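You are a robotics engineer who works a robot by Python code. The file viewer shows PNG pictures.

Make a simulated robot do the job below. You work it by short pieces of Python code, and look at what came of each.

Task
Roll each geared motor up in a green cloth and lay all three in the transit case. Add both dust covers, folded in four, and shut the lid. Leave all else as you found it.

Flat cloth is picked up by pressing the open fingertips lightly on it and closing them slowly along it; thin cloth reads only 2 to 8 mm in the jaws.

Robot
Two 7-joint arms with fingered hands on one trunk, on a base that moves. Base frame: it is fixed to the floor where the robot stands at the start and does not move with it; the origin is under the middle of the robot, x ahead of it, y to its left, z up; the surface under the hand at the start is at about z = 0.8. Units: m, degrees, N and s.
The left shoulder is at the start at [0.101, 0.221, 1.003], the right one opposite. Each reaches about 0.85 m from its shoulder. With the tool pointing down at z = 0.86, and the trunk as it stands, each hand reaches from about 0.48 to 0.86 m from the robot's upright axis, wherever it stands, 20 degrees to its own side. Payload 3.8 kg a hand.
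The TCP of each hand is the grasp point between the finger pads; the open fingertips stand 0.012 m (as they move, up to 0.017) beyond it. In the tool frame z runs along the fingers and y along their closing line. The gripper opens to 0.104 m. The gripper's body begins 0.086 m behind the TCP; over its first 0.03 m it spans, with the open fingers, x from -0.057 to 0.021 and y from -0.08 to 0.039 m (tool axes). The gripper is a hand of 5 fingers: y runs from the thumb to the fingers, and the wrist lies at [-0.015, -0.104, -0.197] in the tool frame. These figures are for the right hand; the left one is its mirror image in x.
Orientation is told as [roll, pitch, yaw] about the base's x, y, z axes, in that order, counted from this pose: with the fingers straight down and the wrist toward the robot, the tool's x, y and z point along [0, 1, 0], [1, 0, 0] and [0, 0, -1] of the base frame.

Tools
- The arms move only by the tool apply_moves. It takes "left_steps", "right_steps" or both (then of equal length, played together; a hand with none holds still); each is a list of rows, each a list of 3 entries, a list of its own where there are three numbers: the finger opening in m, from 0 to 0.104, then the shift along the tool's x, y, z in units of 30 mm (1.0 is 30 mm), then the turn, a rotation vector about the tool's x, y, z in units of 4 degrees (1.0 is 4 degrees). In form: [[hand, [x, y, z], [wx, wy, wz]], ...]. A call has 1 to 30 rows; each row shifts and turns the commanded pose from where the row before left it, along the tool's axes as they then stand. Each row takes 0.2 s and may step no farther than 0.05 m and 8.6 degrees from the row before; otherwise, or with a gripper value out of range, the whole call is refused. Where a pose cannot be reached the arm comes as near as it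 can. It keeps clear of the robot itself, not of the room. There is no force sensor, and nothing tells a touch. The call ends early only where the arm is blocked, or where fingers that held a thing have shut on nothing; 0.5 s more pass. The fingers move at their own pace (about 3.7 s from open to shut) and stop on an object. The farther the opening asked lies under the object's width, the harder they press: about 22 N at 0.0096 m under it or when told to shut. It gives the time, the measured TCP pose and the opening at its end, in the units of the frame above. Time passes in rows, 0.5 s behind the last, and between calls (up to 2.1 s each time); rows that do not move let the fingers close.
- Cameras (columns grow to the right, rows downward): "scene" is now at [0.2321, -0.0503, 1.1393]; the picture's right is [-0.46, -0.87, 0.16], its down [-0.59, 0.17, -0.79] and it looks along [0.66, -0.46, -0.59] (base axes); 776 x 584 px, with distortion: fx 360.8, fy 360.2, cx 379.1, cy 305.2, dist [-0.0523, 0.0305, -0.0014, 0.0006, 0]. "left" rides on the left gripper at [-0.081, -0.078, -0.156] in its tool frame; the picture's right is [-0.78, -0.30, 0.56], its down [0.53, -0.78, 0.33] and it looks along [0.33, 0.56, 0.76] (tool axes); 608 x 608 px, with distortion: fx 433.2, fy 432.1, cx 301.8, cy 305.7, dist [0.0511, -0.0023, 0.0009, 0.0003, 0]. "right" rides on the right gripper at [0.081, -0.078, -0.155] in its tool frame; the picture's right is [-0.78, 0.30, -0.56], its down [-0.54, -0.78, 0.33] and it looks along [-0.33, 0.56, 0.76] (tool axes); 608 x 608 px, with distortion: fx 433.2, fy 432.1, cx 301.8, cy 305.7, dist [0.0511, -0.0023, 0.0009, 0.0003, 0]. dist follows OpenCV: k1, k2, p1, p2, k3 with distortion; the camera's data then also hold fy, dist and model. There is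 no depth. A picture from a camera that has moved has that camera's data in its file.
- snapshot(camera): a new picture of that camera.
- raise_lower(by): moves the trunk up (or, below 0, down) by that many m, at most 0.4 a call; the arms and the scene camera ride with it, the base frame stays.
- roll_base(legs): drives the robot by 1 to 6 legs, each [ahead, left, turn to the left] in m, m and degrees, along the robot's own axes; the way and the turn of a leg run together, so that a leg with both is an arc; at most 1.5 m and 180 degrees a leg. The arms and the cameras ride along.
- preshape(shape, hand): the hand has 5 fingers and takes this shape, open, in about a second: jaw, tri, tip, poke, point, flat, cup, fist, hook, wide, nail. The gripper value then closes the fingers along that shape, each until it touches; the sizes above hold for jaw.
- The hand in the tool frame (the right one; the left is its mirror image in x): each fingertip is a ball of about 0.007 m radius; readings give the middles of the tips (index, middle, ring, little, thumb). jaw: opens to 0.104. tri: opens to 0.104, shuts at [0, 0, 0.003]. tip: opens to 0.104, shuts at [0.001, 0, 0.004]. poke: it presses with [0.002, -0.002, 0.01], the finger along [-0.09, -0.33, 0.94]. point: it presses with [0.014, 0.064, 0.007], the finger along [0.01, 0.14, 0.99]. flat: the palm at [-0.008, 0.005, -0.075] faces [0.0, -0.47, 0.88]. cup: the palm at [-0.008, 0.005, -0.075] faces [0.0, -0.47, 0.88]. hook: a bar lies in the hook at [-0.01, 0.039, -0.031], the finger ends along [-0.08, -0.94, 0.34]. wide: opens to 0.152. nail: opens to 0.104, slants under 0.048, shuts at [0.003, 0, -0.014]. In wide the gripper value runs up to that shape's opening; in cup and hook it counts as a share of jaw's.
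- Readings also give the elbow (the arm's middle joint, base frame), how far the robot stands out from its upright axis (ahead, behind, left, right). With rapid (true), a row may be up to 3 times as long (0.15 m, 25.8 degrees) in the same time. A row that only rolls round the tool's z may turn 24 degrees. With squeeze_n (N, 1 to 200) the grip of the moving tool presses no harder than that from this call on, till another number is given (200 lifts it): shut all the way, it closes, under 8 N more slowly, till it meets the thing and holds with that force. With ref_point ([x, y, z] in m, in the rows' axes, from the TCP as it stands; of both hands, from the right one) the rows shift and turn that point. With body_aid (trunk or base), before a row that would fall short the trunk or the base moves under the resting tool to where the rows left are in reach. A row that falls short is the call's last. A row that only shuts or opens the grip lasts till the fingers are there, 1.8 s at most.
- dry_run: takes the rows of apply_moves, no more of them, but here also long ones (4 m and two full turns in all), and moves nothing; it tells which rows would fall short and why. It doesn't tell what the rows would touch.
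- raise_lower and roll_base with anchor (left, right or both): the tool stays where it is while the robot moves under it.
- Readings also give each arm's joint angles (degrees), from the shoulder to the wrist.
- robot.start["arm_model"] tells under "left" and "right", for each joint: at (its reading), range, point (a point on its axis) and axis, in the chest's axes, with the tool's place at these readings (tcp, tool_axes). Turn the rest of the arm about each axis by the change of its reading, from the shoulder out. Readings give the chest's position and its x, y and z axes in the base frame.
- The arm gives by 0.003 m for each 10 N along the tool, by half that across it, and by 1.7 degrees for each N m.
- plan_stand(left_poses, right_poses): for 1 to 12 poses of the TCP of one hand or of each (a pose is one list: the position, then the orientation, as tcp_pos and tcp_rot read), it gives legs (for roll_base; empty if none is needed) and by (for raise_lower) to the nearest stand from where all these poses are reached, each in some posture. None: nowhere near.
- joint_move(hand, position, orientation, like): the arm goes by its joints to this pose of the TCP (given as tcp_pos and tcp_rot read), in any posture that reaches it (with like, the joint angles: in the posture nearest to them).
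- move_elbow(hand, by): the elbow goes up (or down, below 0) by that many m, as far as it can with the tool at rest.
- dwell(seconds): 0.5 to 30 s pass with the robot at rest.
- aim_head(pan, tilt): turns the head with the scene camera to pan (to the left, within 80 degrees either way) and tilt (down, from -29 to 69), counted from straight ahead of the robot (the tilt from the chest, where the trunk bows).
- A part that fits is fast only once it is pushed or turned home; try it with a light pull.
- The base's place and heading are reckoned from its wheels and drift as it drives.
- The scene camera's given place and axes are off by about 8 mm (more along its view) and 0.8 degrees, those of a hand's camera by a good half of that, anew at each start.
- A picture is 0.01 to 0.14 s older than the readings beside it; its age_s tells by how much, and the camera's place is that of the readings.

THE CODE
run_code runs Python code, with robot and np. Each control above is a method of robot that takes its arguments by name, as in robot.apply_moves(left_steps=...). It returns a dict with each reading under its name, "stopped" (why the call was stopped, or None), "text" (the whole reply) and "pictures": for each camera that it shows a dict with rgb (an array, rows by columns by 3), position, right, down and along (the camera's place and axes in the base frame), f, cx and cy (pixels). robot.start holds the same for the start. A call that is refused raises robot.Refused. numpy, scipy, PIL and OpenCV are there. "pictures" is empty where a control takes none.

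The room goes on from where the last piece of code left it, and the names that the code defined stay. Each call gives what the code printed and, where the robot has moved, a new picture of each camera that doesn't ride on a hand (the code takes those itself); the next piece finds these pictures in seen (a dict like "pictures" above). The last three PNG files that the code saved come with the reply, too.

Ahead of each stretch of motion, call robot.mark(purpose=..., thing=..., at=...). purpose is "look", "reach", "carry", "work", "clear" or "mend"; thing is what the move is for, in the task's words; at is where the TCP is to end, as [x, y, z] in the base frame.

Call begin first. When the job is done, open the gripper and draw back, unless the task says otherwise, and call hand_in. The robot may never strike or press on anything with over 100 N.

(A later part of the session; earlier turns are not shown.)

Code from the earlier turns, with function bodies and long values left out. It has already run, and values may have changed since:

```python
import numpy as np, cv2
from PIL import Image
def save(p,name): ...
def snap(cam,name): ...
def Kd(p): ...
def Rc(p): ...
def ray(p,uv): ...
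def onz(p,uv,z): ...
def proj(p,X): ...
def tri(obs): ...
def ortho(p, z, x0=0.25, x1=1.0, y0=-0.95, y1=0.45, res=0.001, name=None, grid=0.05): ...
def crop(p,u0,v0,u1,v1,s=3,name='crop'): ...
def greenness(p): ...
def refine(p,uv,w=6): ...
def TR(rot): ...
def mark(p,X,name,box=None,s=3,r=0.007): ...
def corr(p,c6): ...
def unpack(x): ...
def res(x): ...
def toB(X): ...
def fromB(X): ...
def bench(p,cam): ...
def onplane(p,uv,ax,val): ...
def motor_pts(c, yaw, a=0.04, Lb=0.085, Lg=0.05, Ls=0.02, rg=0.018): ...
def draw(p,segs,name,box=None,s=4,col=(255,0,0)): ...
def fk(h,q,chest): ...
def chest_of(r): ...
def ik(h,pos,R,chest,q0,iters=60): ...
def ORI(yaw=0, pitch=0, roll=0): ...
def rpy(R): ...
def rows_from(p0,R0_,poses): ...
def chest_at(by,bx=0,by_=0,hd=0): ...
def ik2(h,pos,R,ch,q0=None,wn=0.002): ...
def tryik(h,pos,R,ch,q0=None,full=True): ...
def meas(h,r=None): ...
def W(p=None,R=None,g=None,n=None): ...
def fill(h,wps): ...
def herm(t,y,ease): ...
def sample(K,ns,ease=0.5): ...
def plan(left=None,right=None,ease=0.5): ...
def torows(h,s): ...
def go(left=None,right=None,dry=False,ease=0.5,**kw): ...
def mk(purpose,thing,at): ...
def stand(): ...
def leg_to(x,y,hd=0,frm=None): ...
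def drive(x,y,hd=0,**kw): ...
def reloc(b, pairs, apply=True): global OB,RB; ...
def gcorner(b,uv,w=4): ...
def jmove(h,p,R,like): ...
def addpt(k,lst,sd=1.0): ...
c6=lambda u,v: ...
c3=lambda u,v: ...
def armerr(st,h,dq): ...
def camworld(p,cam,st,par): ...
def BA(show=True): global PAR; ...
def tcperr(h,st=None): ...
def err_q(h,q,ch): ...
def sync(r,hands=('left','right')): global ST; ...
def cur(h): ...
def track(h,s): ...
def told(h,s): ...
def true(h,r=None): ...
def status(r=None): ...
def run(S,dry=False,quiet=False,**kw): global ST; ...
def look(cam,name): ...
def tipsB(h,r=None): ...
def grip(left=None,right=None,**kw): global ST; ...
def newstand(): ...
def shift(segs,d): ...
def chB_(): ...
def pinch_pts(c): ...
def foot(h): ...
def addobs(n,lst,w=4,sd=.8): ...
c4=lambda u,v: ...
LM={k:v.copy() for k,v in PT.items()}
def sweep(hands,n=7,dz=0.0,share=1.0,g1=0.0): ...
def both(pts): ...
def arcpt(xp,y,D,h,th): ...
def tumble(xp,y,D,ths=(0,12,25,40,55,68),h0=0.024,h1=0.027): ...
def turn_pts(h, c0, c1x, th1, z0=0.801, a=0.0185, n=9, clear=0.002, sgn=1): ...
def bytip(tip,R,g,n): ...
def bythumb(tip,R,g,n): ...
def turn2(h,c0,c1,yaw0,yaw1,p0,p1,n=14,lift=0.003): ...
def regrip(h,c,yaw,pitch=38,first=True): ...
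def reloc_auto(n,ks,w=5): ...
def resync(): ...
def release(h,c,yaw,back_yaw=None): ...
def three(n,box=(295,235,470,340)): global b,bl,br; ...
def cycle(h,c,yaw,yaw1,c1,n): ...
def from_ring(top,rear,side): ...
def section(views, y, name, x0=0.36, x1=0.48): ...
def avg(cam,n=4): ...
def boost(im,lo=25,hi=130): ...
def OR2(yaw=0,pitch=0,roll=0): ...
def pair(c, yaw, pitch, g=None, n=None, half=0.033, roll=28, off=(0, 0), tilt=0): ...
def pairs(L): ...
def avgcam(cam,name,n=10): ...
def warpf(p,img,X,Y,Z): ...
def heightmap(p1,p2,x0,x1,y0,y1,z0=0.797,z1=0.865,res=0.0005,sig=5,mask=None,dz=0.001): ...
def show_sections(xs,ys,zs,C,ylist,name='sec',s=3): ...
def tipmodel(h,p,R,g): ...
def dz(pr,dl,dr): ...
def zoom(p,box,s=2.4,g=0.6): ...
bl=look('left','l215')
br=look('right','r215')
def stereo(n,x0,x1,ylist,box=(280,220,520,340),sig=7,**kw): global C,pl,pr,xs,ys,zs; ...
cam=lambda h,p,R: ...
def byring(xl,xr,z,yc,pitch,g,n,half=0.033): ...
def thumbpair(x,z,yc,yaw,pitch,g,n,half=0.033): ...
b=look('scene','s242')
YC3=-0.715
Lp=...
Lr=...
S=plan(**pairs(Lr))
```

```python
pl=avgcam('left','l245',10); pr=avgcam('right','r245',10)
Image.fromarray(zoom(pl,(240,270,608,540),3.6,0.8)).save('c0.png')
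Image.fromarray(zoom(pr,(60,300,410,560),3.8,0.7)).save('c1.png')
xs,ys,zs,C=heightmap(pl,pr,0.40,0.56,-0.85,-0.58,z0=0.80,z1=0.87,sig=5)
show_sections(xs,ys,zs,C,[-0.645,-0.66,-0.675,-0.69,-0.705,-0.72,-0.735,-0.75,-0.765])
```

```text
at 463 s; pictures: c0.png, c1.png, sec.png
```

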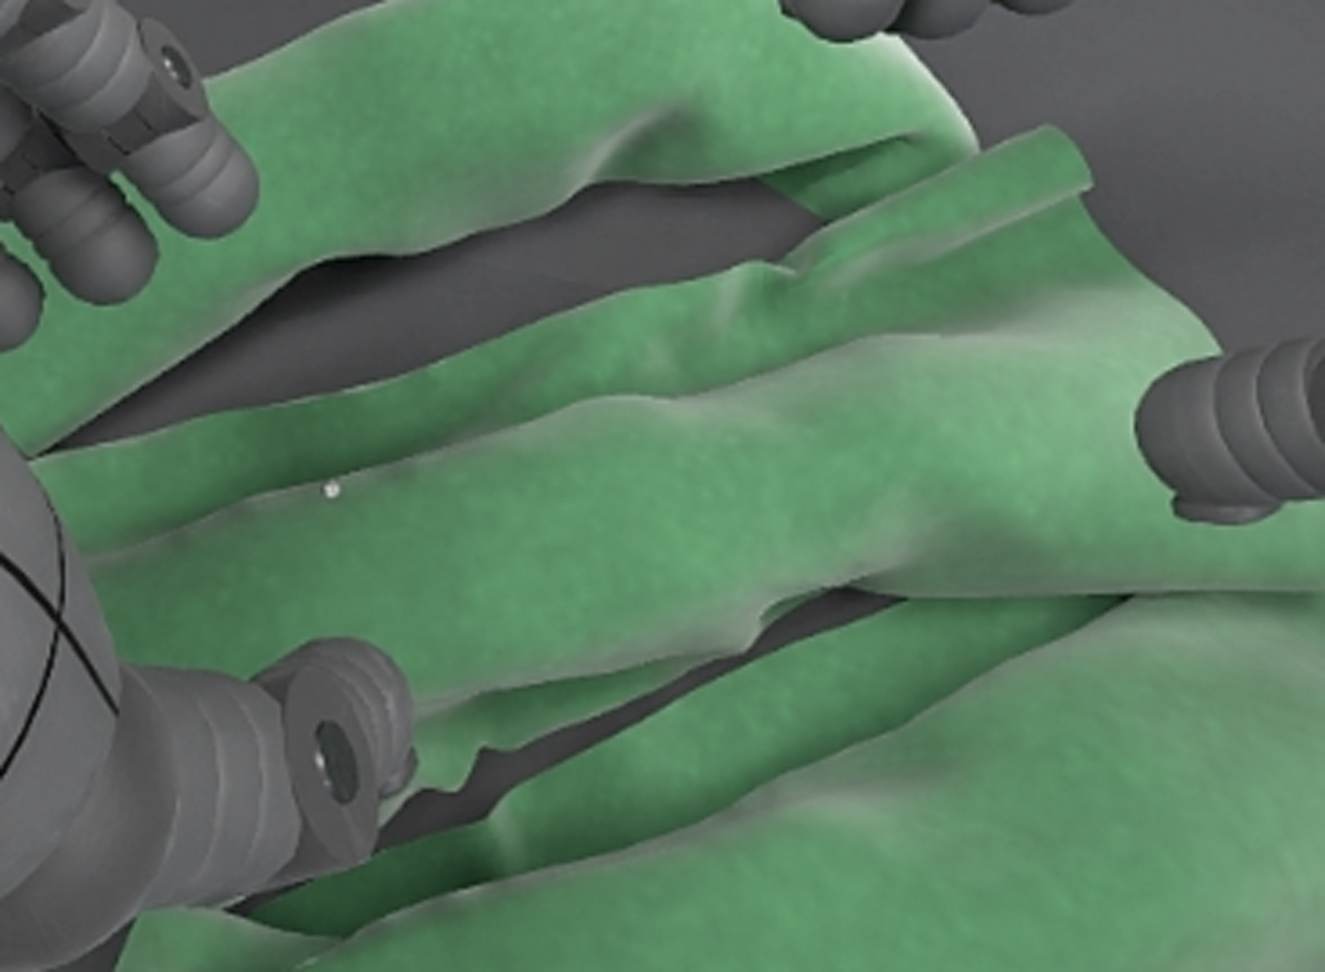

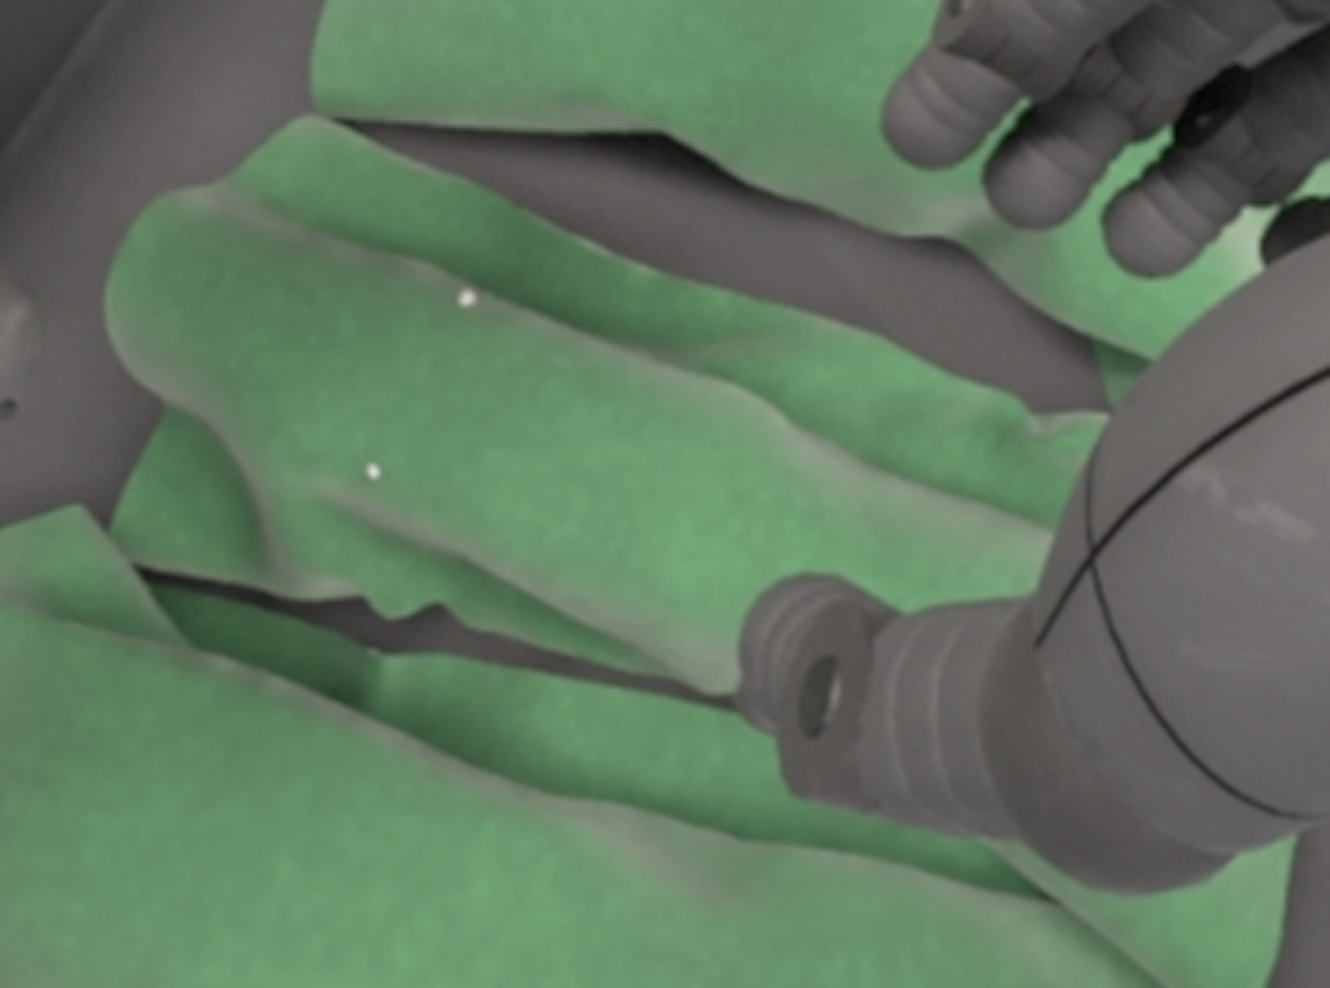

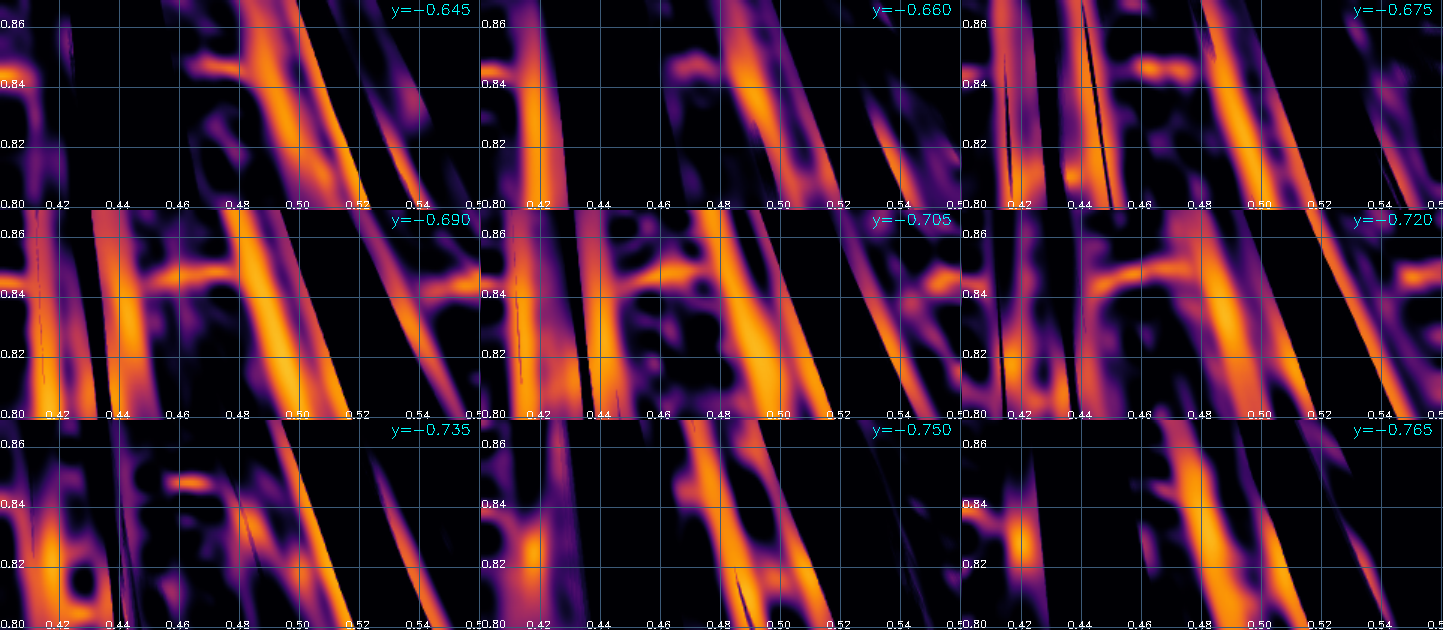

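```python
three(246,(360,200,580,340)); status()
def dot(p,uv,w=5):
    u,v=int(round(uv[0])),int(round(uv[1])); im=p.get('f32',p['rgb']).astype(float)[v-w:v+w+1,u-w:u+w+1,0]; im=np.clip(im-np.median(im)-8,0,None)
    return np.array([u-w+(im.sum(0)*np.arange(2*w+1)).sum()/im.sum(),v-w+(im.sum(1)*np.arange(2*w+1)).sum()/im.sum()])
print('front',tri([(pl,dot(pl,(332,406))),(pr,dot(pr,(183,378.5)))]))
print('rear',tri([(b,dot(b,(433,285.7),3)),(pr,dot(pr,(158,424)))]))
a=ortho(pl,0.845,0.39,0.57,-0.87,-0.57,0.0005,grid=0.02); c_=ortho(pr,0.845,0.39,0.57,-0.87,-0.57,0.0005,grid=0.02); Image.fromarray(np.vstack([a,c_])).save('o1.png')
```

```text
left B [ 0.4607 -0.6543  0.9635] lag [ 0.6  0.1 -1.3] ang 0.3 w 0.0508 q [  89   29 -100  105   49  -52  102] elb [ 0.26 -0.24  1.2 ]
right B [ 0.4587 -0.754   0.9645] lag [-1.3  0.9 -0.5] ang 0.5 w 0.0502 q [ 88  72 -99 116  68 -36  64] elb [ 0.12 -1.07  1.21]
t 463.4 stopped None
front (array([ 0.4851, -0.669 ,  0.8439]), [array([0.1, 0.2]), array([ 0.1, -0.2])])
rear (array([ 0.4503, -0.6678,  0.8458]), [array([0.1, 0.1]), array([-0.2, -0.4])])
at 463 s; pictures: c0.png, c1.png, o1.png
```

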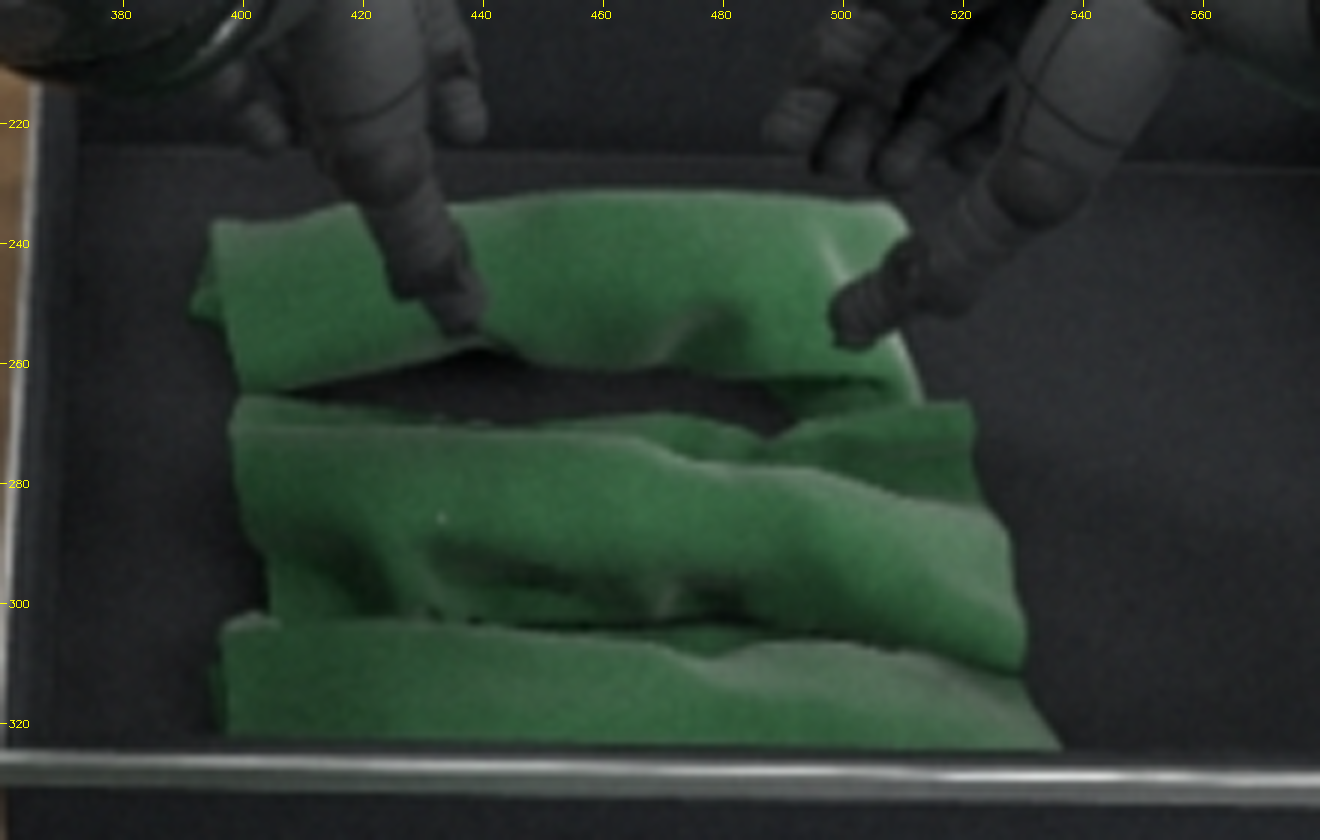

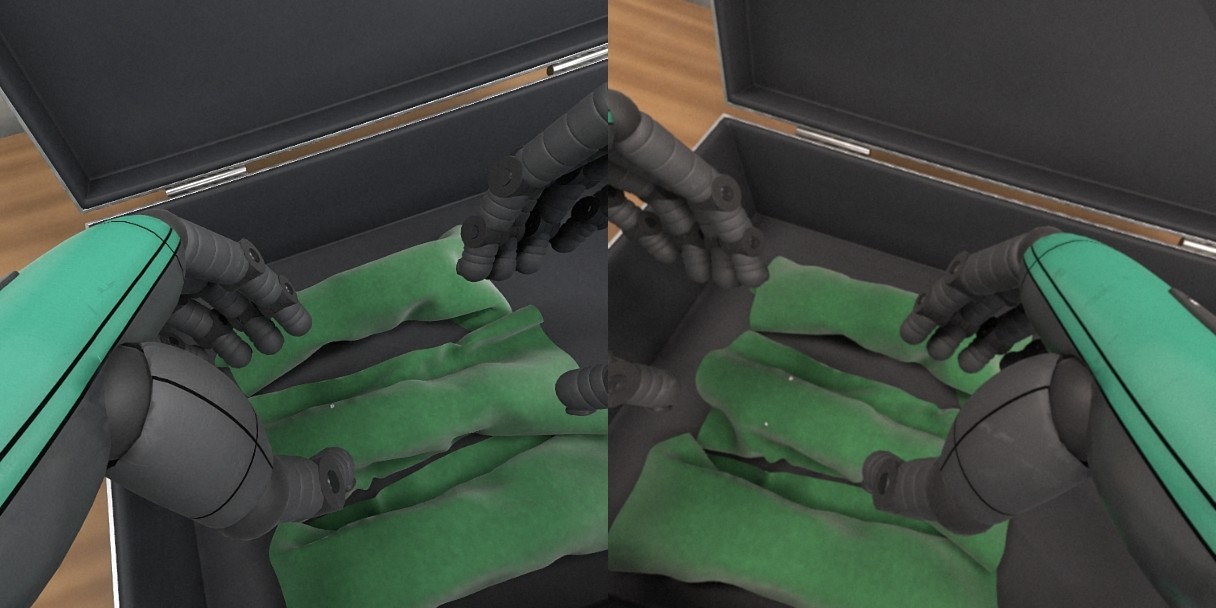

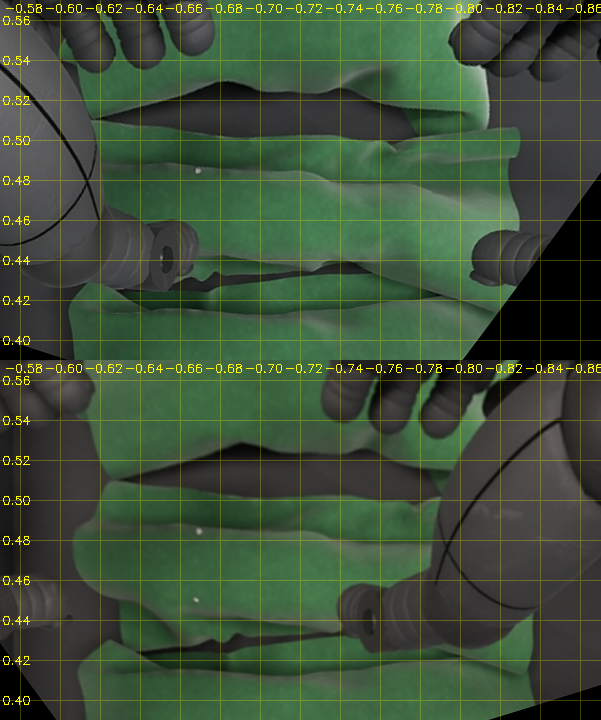

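```python
def thumbs(lx,lz,rx,rz,pitch,g,n,yl_=-0.686,yr_=-0.751,yaw=-3):
    out=[]
    for h,x,y,z,ro in (('left',lx,yl_,lz,-28),('right',rx,yr_,rz,28)):
        R=OR2(yaw,pitch,ro); t=tipmodel(h,np.zeros(3),R,g)[4]; out.append(W(np.array([x,y,z])-t,R,g,n))
    return tuple(out)
mk('mend','geared motor in green cloth',[0.51,-0.718,0.87])
L=[thumbs(0.474,0.895,0.471,0.895,16,0.054,5),thumbs(0.479,0.862,0.474,0.860,20,0.054,3),thumbs(0.479,0.8535,0.474,0.851,20,0.054,3)]
for l,r in L: print(tipmodel('left',l['p'],l['R'],l['g']).round(3).tolist())
S=plan(**pairs(L)); assert run(S,dry=True); run(S)
print(tipsB('left')[4].round(4),tipsB('right')[4].round(4)); three(247,(360,200,580,340))
```

```text
[[0.539, -0.695, 0.916], [0.542, -0.68, 0.908], [0.544, -0.664, 0.904], [0.546, -0.645, 0.908], [0.474, -0.686, 0.895]]
[[0.543, -0.695, 0.887], [0.546, -0.68, 0.88], [0.549, -0.663, 0.876], [0.55, -0.645, 0.88], [0.479, -0.686, 0.862]]
[[0.543, -0.695, 0.879], [0.546, -0.68, 0.871], [0.549, -0.663, 0.867], [0.55, -0.645, 0.871], [0.479, -0.686, 0.854]]
11 rows: every row is in reach
left B [ 0.5098 -0.6856  0.8697] lag [-1.1  0.2  2.1] ang 0.7 w 0.0531 q [  71   21 -102   89   -1  -42  118] elb [ 0.25 -0.28  1.11]
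right B [ 0.5042 -0.7534  0.8665] lag [-1.6  0.6  1.1] ang 0.6 w 0.0528 q [ 50  64 -81 105 -14 -23 117] elb [ 0.12 -1.05  1.12]
t 466.1 stopped None
[ 0.4795 -0.686   0.8564] [ 0.4734 -0.7501  0.8527]
at 466 s; pictures: scene, s247.png, c0.png, c1.png
```

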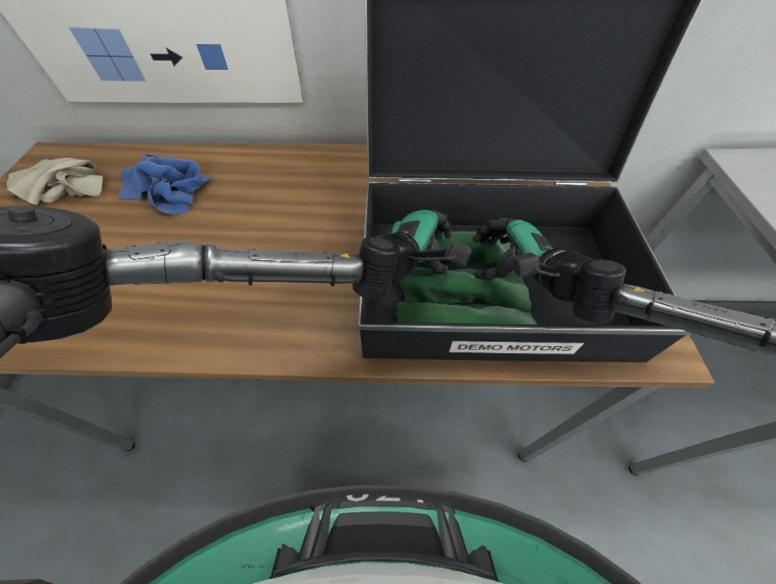

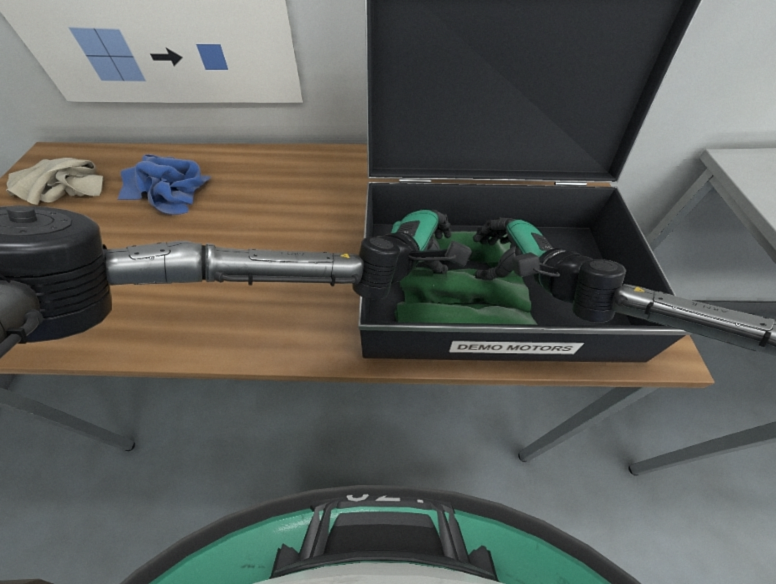

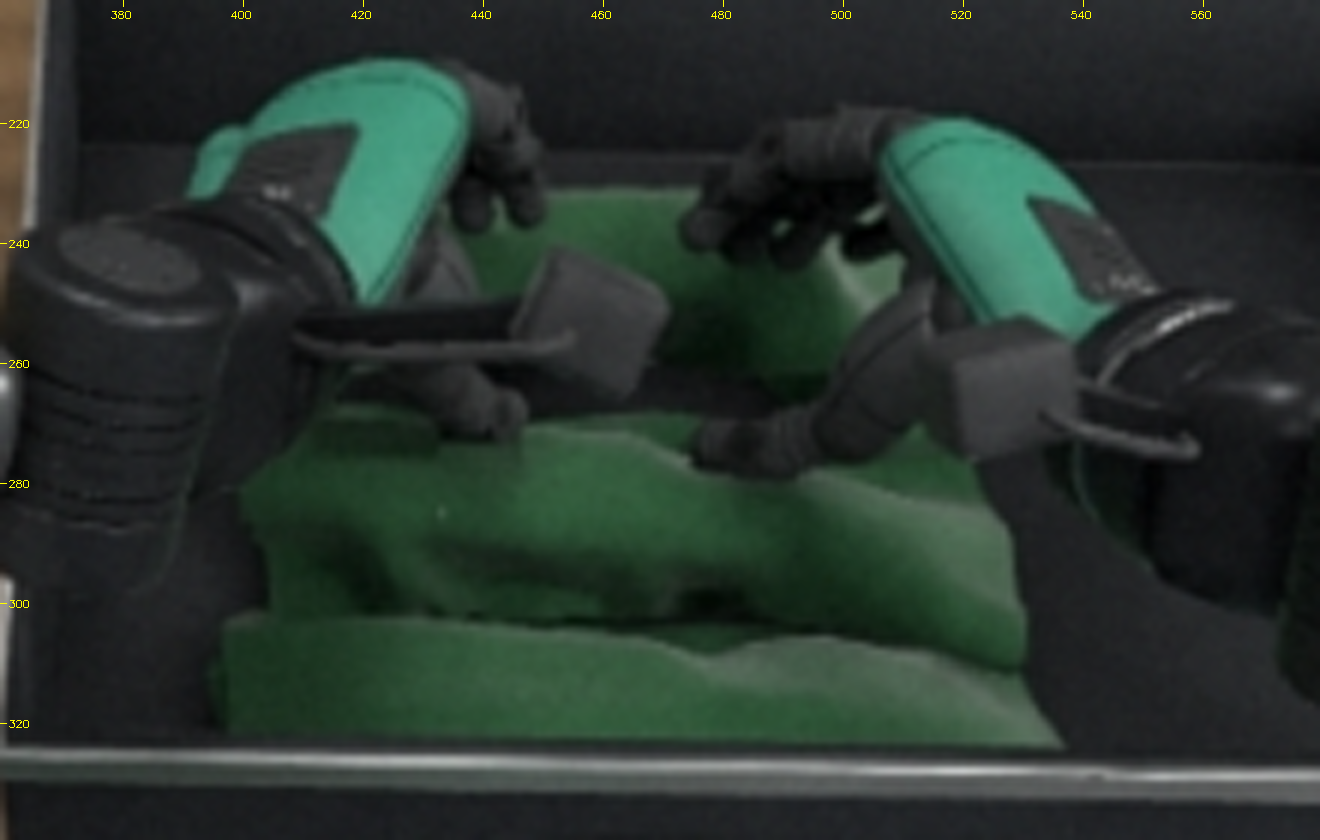

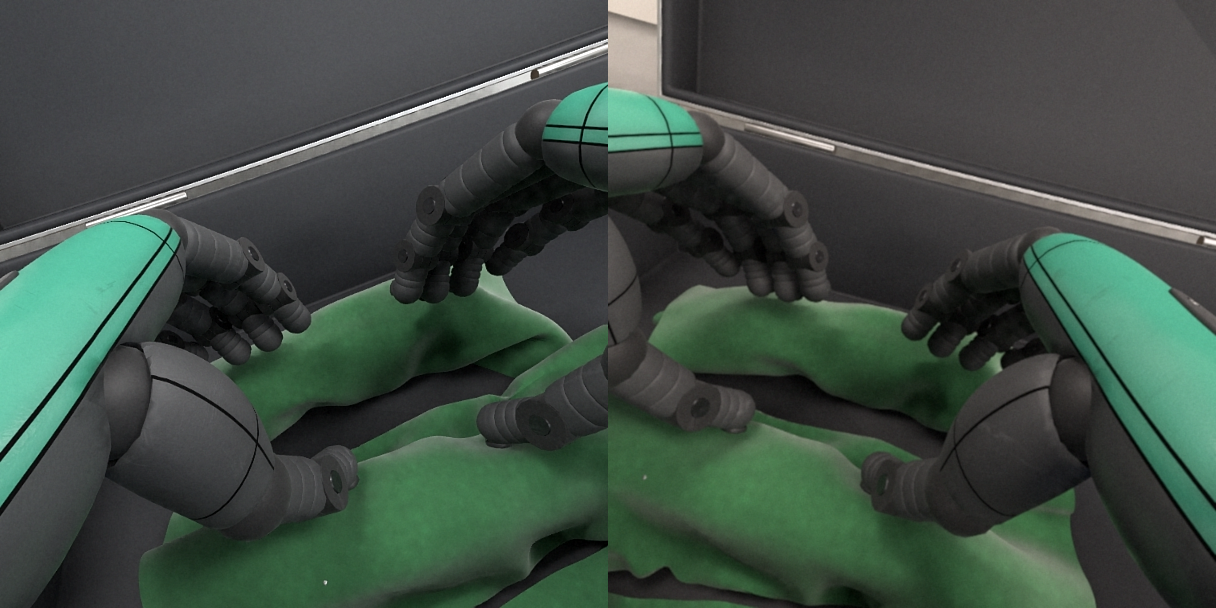

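```python
def gear(a,r): return 0.4635+r*np.cos(np.radians(a)),0.8268+r*np.sin(np.radians(a))
L=[thumbs(0.472,0.8553,*gear(84,0.0272),20,0.054,2),thumbs(0.461,0.8555,*gear(105,0.0272),19,0.054,2),thumbs(0.450,0.8555,*gear(126,0.0268),18,0.054,2)]
S=plan(**pairs(L),ease=1); assert run(S,dry=True); run(S)
print(tipsB('left')[4].round(4),tipsB('right')[4].round(4)); three(248,(360,200,580,340))
```

```text
6 rows: every row is in reach
left B [ 0.4827 -0.6854  0.871 ] lag [0.2 0.3 2.7] ang 0.5 w 0.0541 q [  72   23 -103   95    0  -46  119] elb [ 0.25 -0.27  1.12]
right B [ 0.4798 -0.7547  0.8657] lag [-0.3 -0.6  4. ] ang 0.7 w 0.0521 q [ 49  67 -82 110 -12 -24 116] elb [ 0.11 -1.06  1.13]
t 468.0 stopped None
[ 0.4514 -0.6851  0.8581] [ 0.4501 -0.7517  0.8535]
at 468 s; pictures: scene, s248.png, c0.png, c1.png
```

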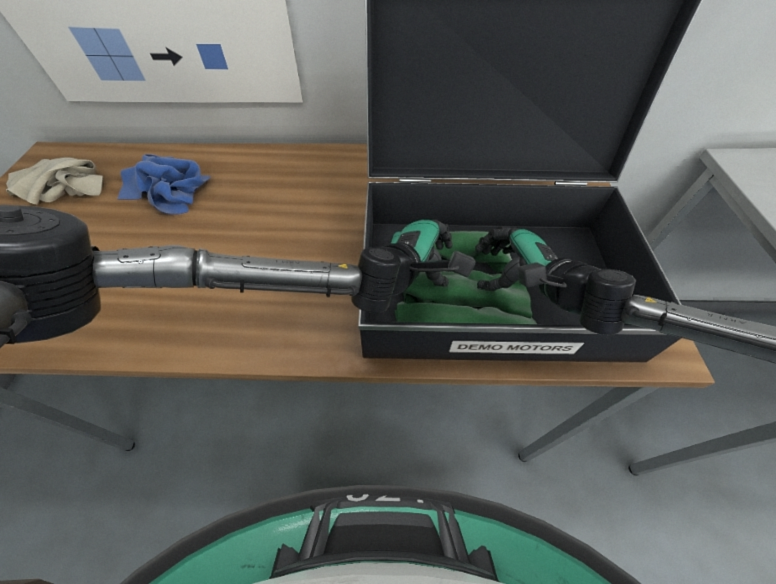

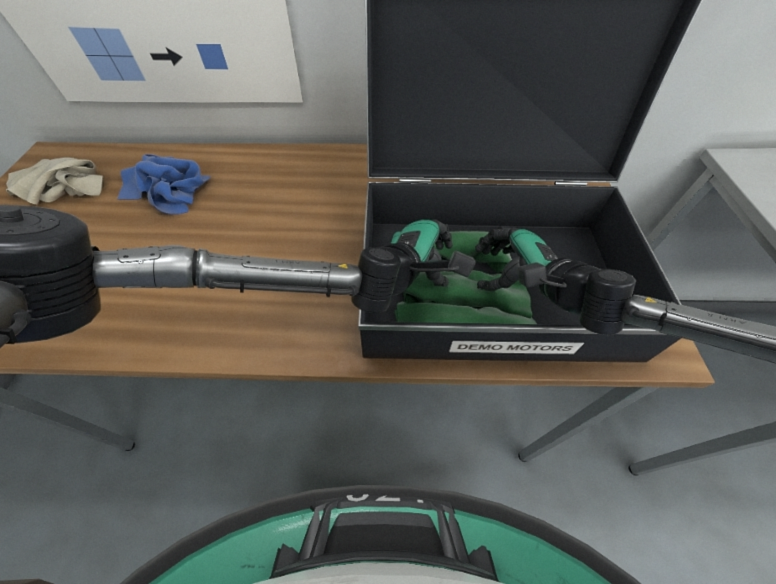

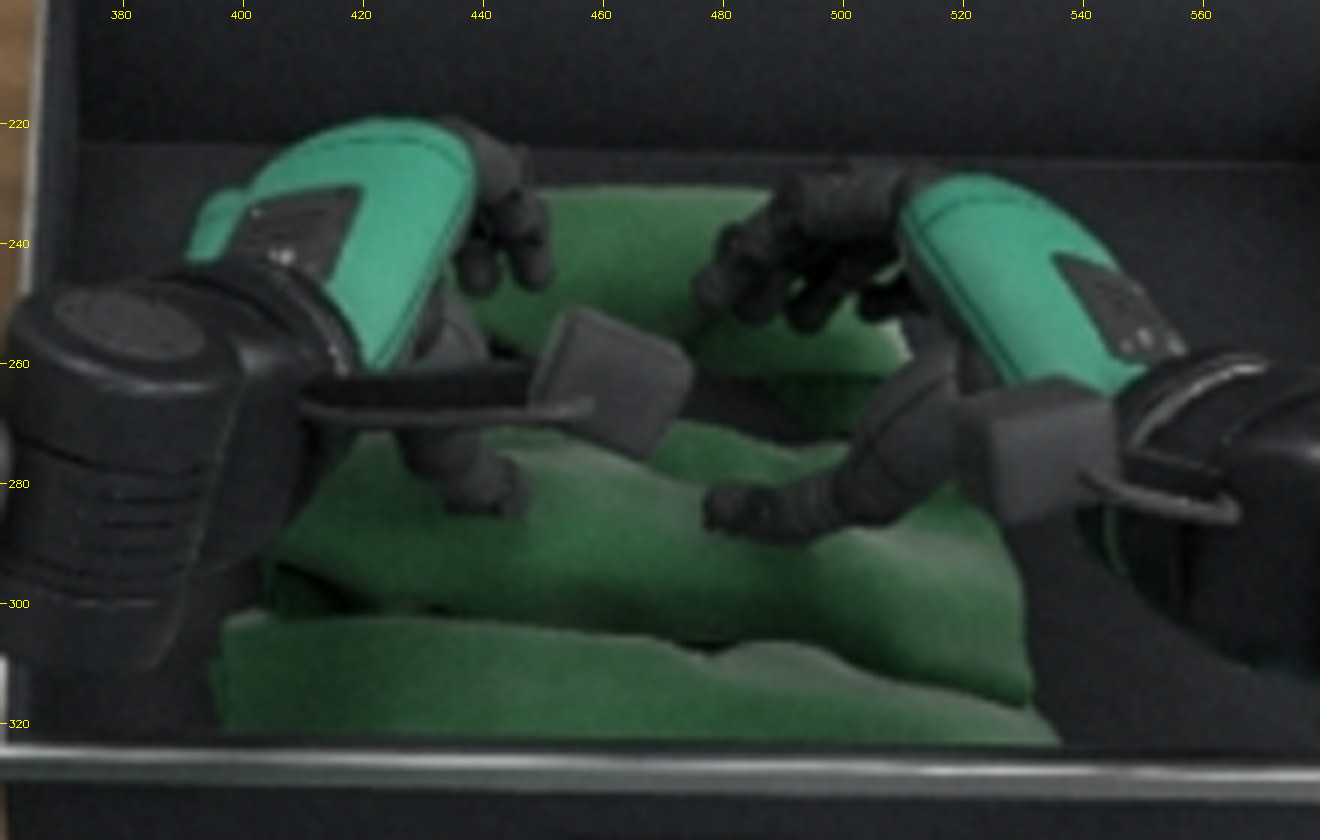

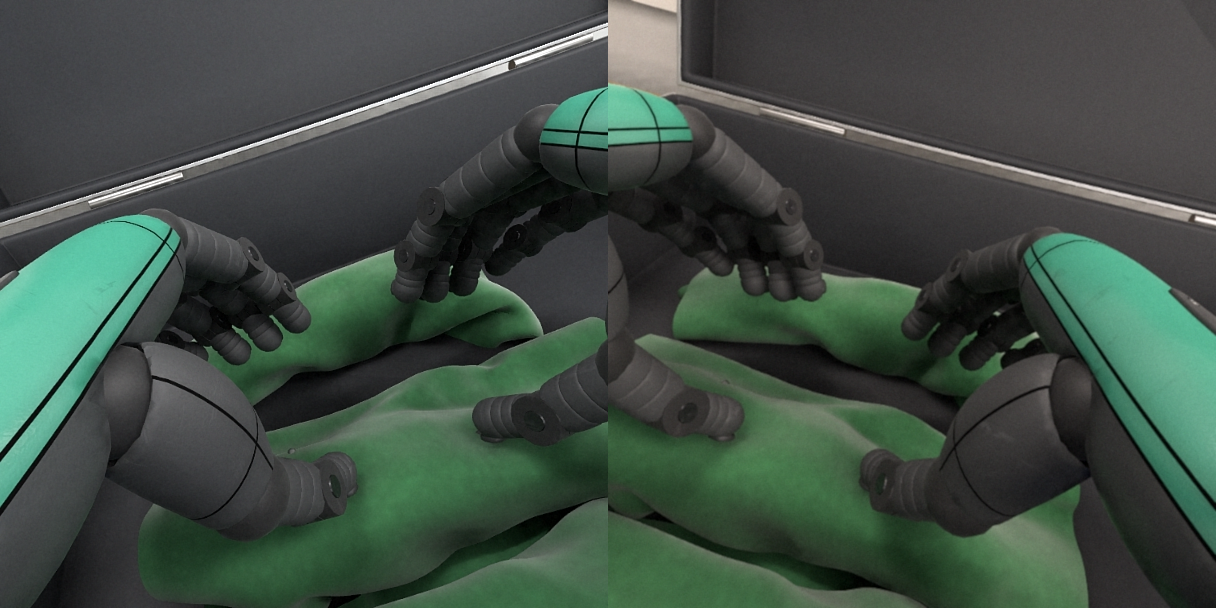

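```python
pl=avgcam('left','l249',8); pr=avgcam('right','r249',8)
print('front',tri([(pl,dot(pl,(291,451))),(pr,dot(pr,(119,381)))]))
xs,ys,zs,C=heightmap(pl,pr,0.40,0.56,-0.80,-0.62,z0=0.80,z1=0.87,sig=5)
show_sections(xs,ys,zs,C,[-0.66,-0.675,-0.69,-0.70,-0.71,-0.72,-0.73,-0.74,-0.755])
Image.fromarray(np.hstack([zoom(pl,(130,290,608,608),1.5,0.8),zoom(pr,(0,290,480,608),1.5,0.7)])).save('c0.png')
```

```text
front (array([ 0.4778, -0.6708,  0.8429]), [array([0.1, 0.4]), array([ 0.2, -0.3])])
at 468 s; pictures: r249.png, sec.png, c0.png
```

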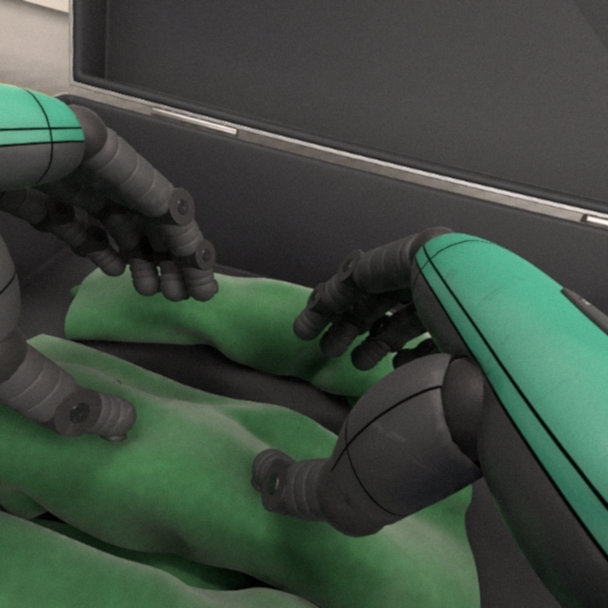

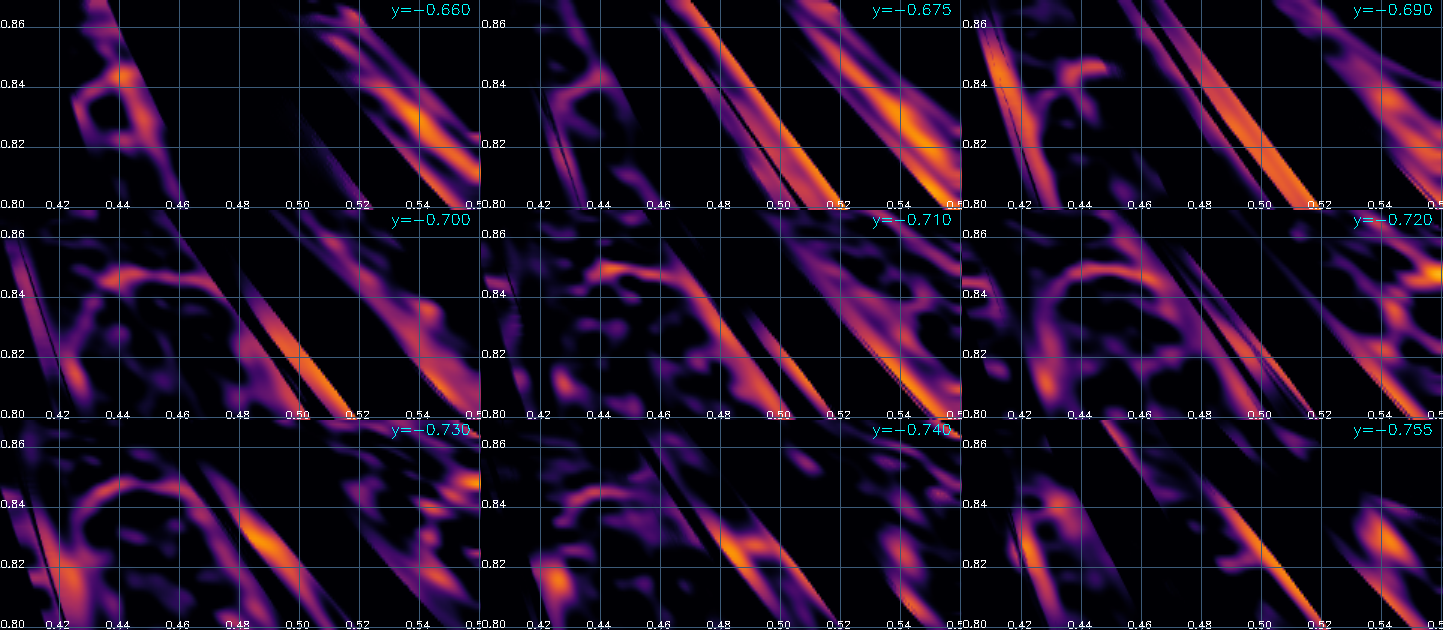

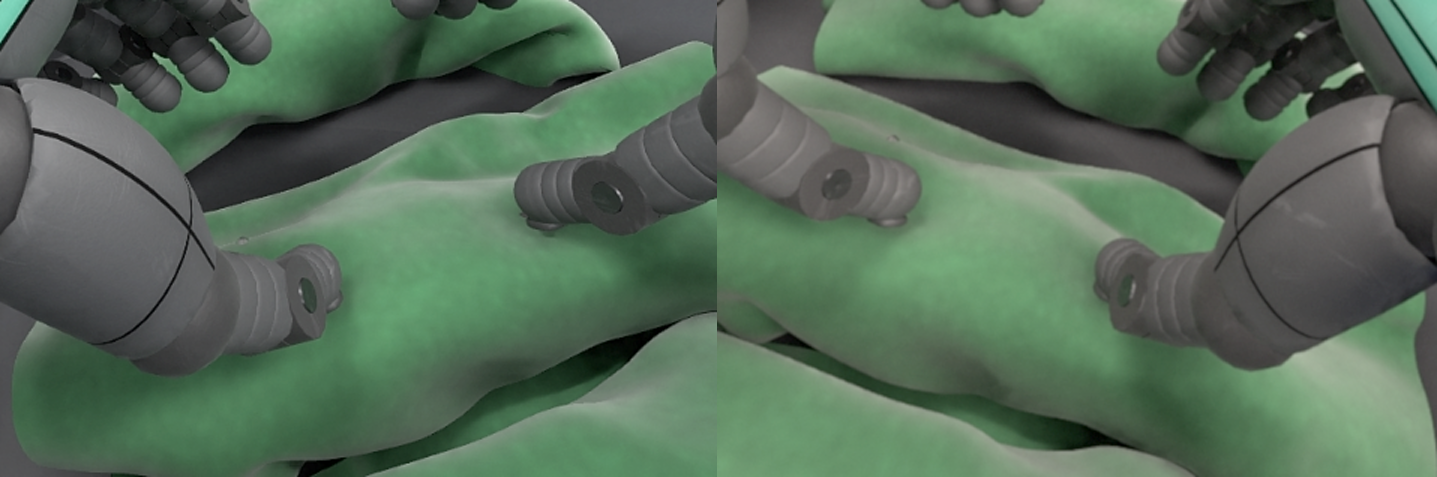

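```python
L=[thumbs(0.442,0.8582,0.4385,0.8535,18,0.054,2),thumbs(0.4345,0.8535,0.428,0.8475,17,0.054,2),thumbs(0.4338,0.845,0.4245,0.840,16,0.054,2)]
S=plan(**pairs(L),ease=1); assert run(S,dry=True); run(S)
tl,tr=tipsB('left')[4],tipsB('right')[4]; print(tl.round(4),tr.round(4))
if tl[2]<0.849 and tr[2]<0.844:
    L=[thumbs(0.4365,0.836,0.428,0.833,16,0.054,2),thumbs(0.440,0.827,0.434,0.826,15,0.054,2),thumbs(0.4435,0.8185,0.440,0.8185,15,0.054,2)]
    S=plan(**pairs(L),ease=1); assert run(S,dry=True); run(S); print(tipsB('left').round(4),tipsB('right').round(4))
three(250,(360,200,580,340))
```

```text
6 rows: every row is in reach
left B [ 0.4658 -0.6854  0.8559] lag [-0.9  0.3 -0.8] ang 0.3 w 0.0548 q [  69   23 -103   96    0  -47  119] elb [ 0.25 -0.27  1.11]
right B [ 0.4599 -0.7548  0.8625] lag [ 2.7 -0.8 10.5] ang 0.7 w 0.0587 q [ 51  69 -85 113 -11 -25 117] elb [ 0.1  -1.07  1.14]
t 470.8 stopped None
[ 0.4333 -0.6854  0.8434] [ 0.4317 -0.7504  0.8541]
at 471 s; pictures: scene, s250.png, c0.png, c1.png
```

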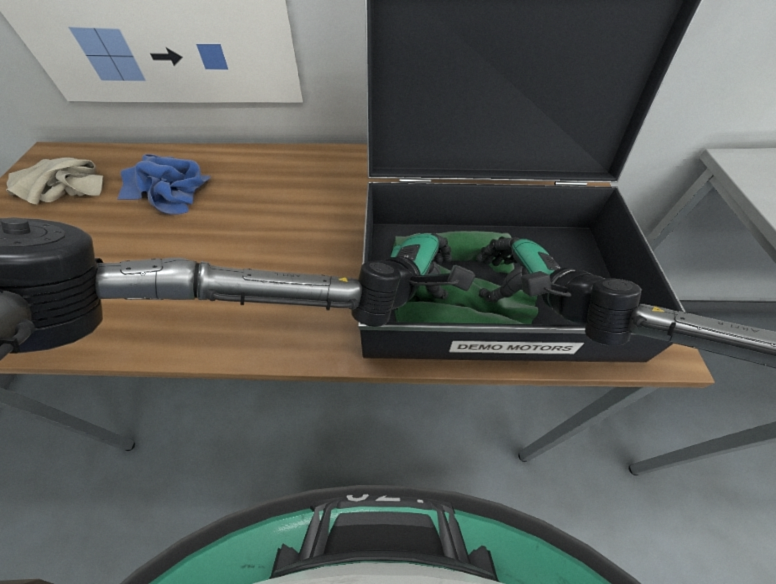

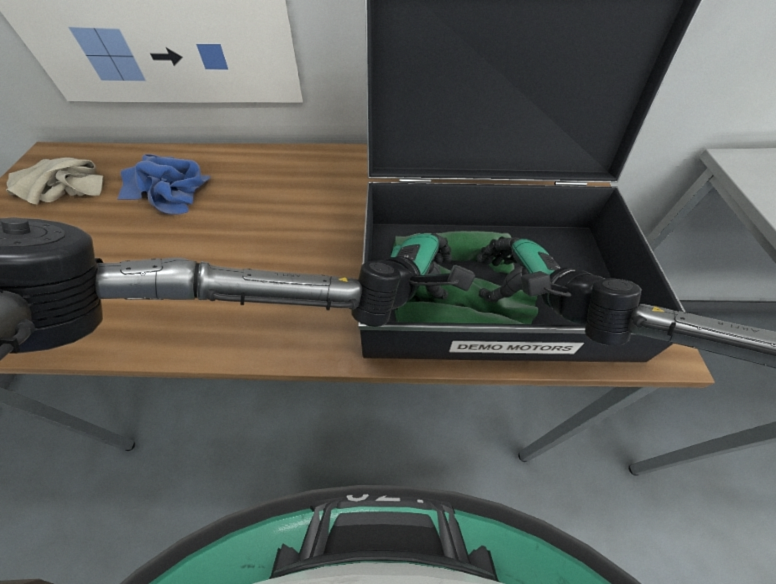

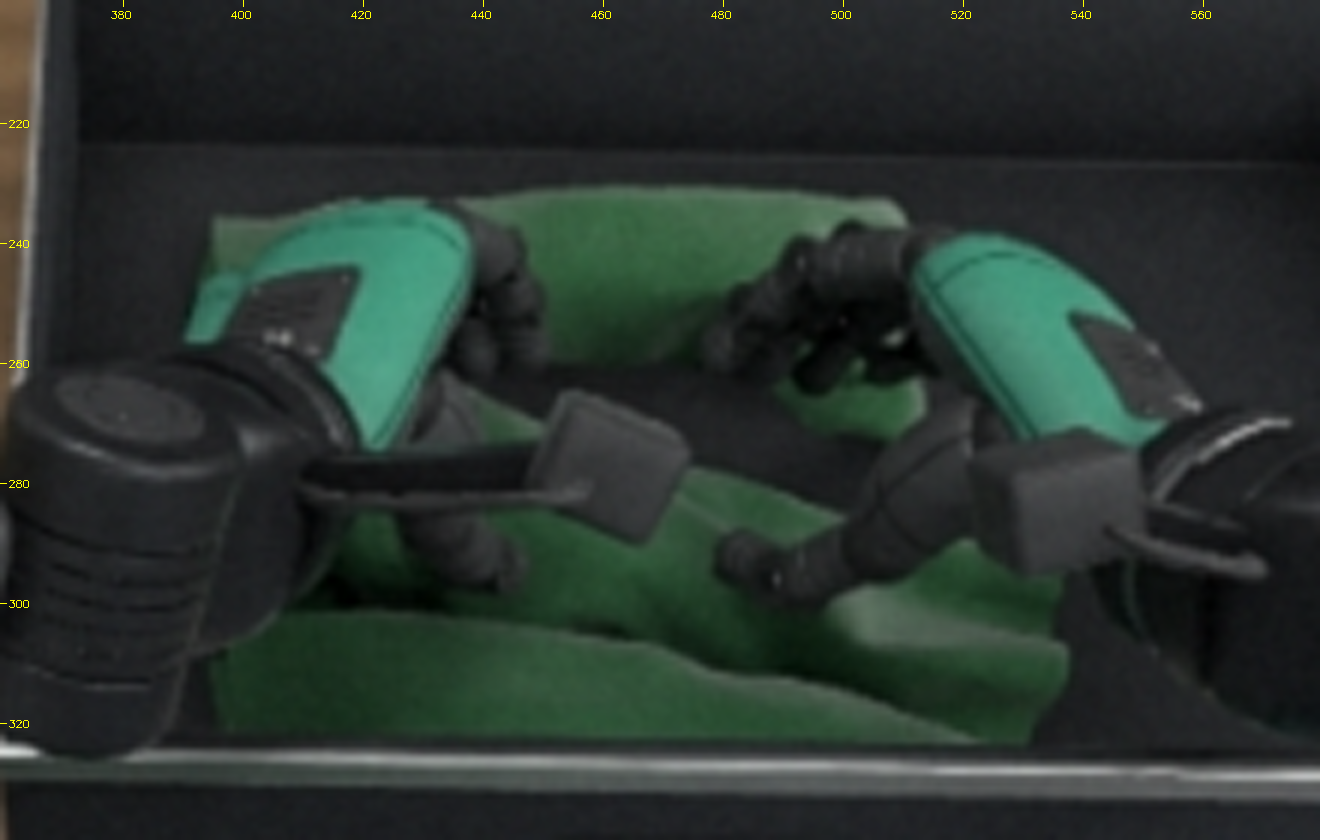

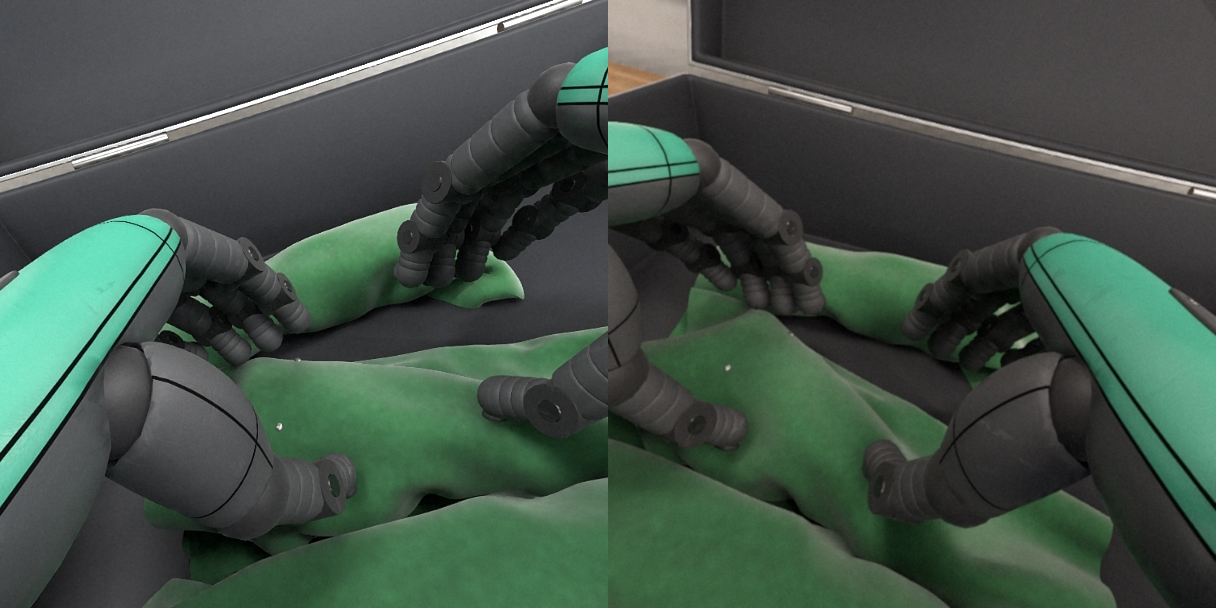

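```python
print(tri([(bl,dot(bl,(297,360),4)),(br,dot(br,(184,335),4))]),tri([(bl,dot(bl,(279,426.5))),(br,dot(br,(120,367.5)))]))
pl_,Rl=cur('left'); pr_,Rr=cur('right')
A=pair([0.465,-0.712,0.915],-12,4,0.06,4,half=0.038)
S=plan(left=[W(pl_+[0,0,0.02],Rl,0.054,3),A[0]],right=[W(pr_+[0.002,0,0.028],Rr,0.056,3),A[1]]); assert run(S,dry=True); run(S)
stereo(251,0.35,0.55,[-0.66,-0.675,-0.69,-0.705,-0.72,-0.735,-0.75,-0.765,-0.78],box=(360,200,580,340),sig=5,z0=0.80,z1=0.87)
```

```text
(array([ 0.4929, -0.6887,  0.8438]), [array([0.2, 0.6]), array([ 0.2, -0.5])]) (array([ 0.4625, -0.6699,  0.8441]), [array([0.1, 0.4]), array([ 0.1, -0.3])])
7 rows: every row is in reach
left B [ 0.4726 -0.6745  0.9131] lag [-0.4  0.  -1.7] ang 0.1 w 0.0604 q [  88   25 -108   97   38  -35   98] elb [ 0.27 -0.26  1.19]
right B [ 0.4566 -0.7489  0.9148] lag [-0.6  0.2 -0.2] ang 0.6 w 0.0587 q [ 65  71 -88 121  25 -40 100] elb [ 0.11 -1.07  1.17]
t 473.3 stopped None
at 473 s; pictures: scene, c0.png, c1.png, sec.png
```

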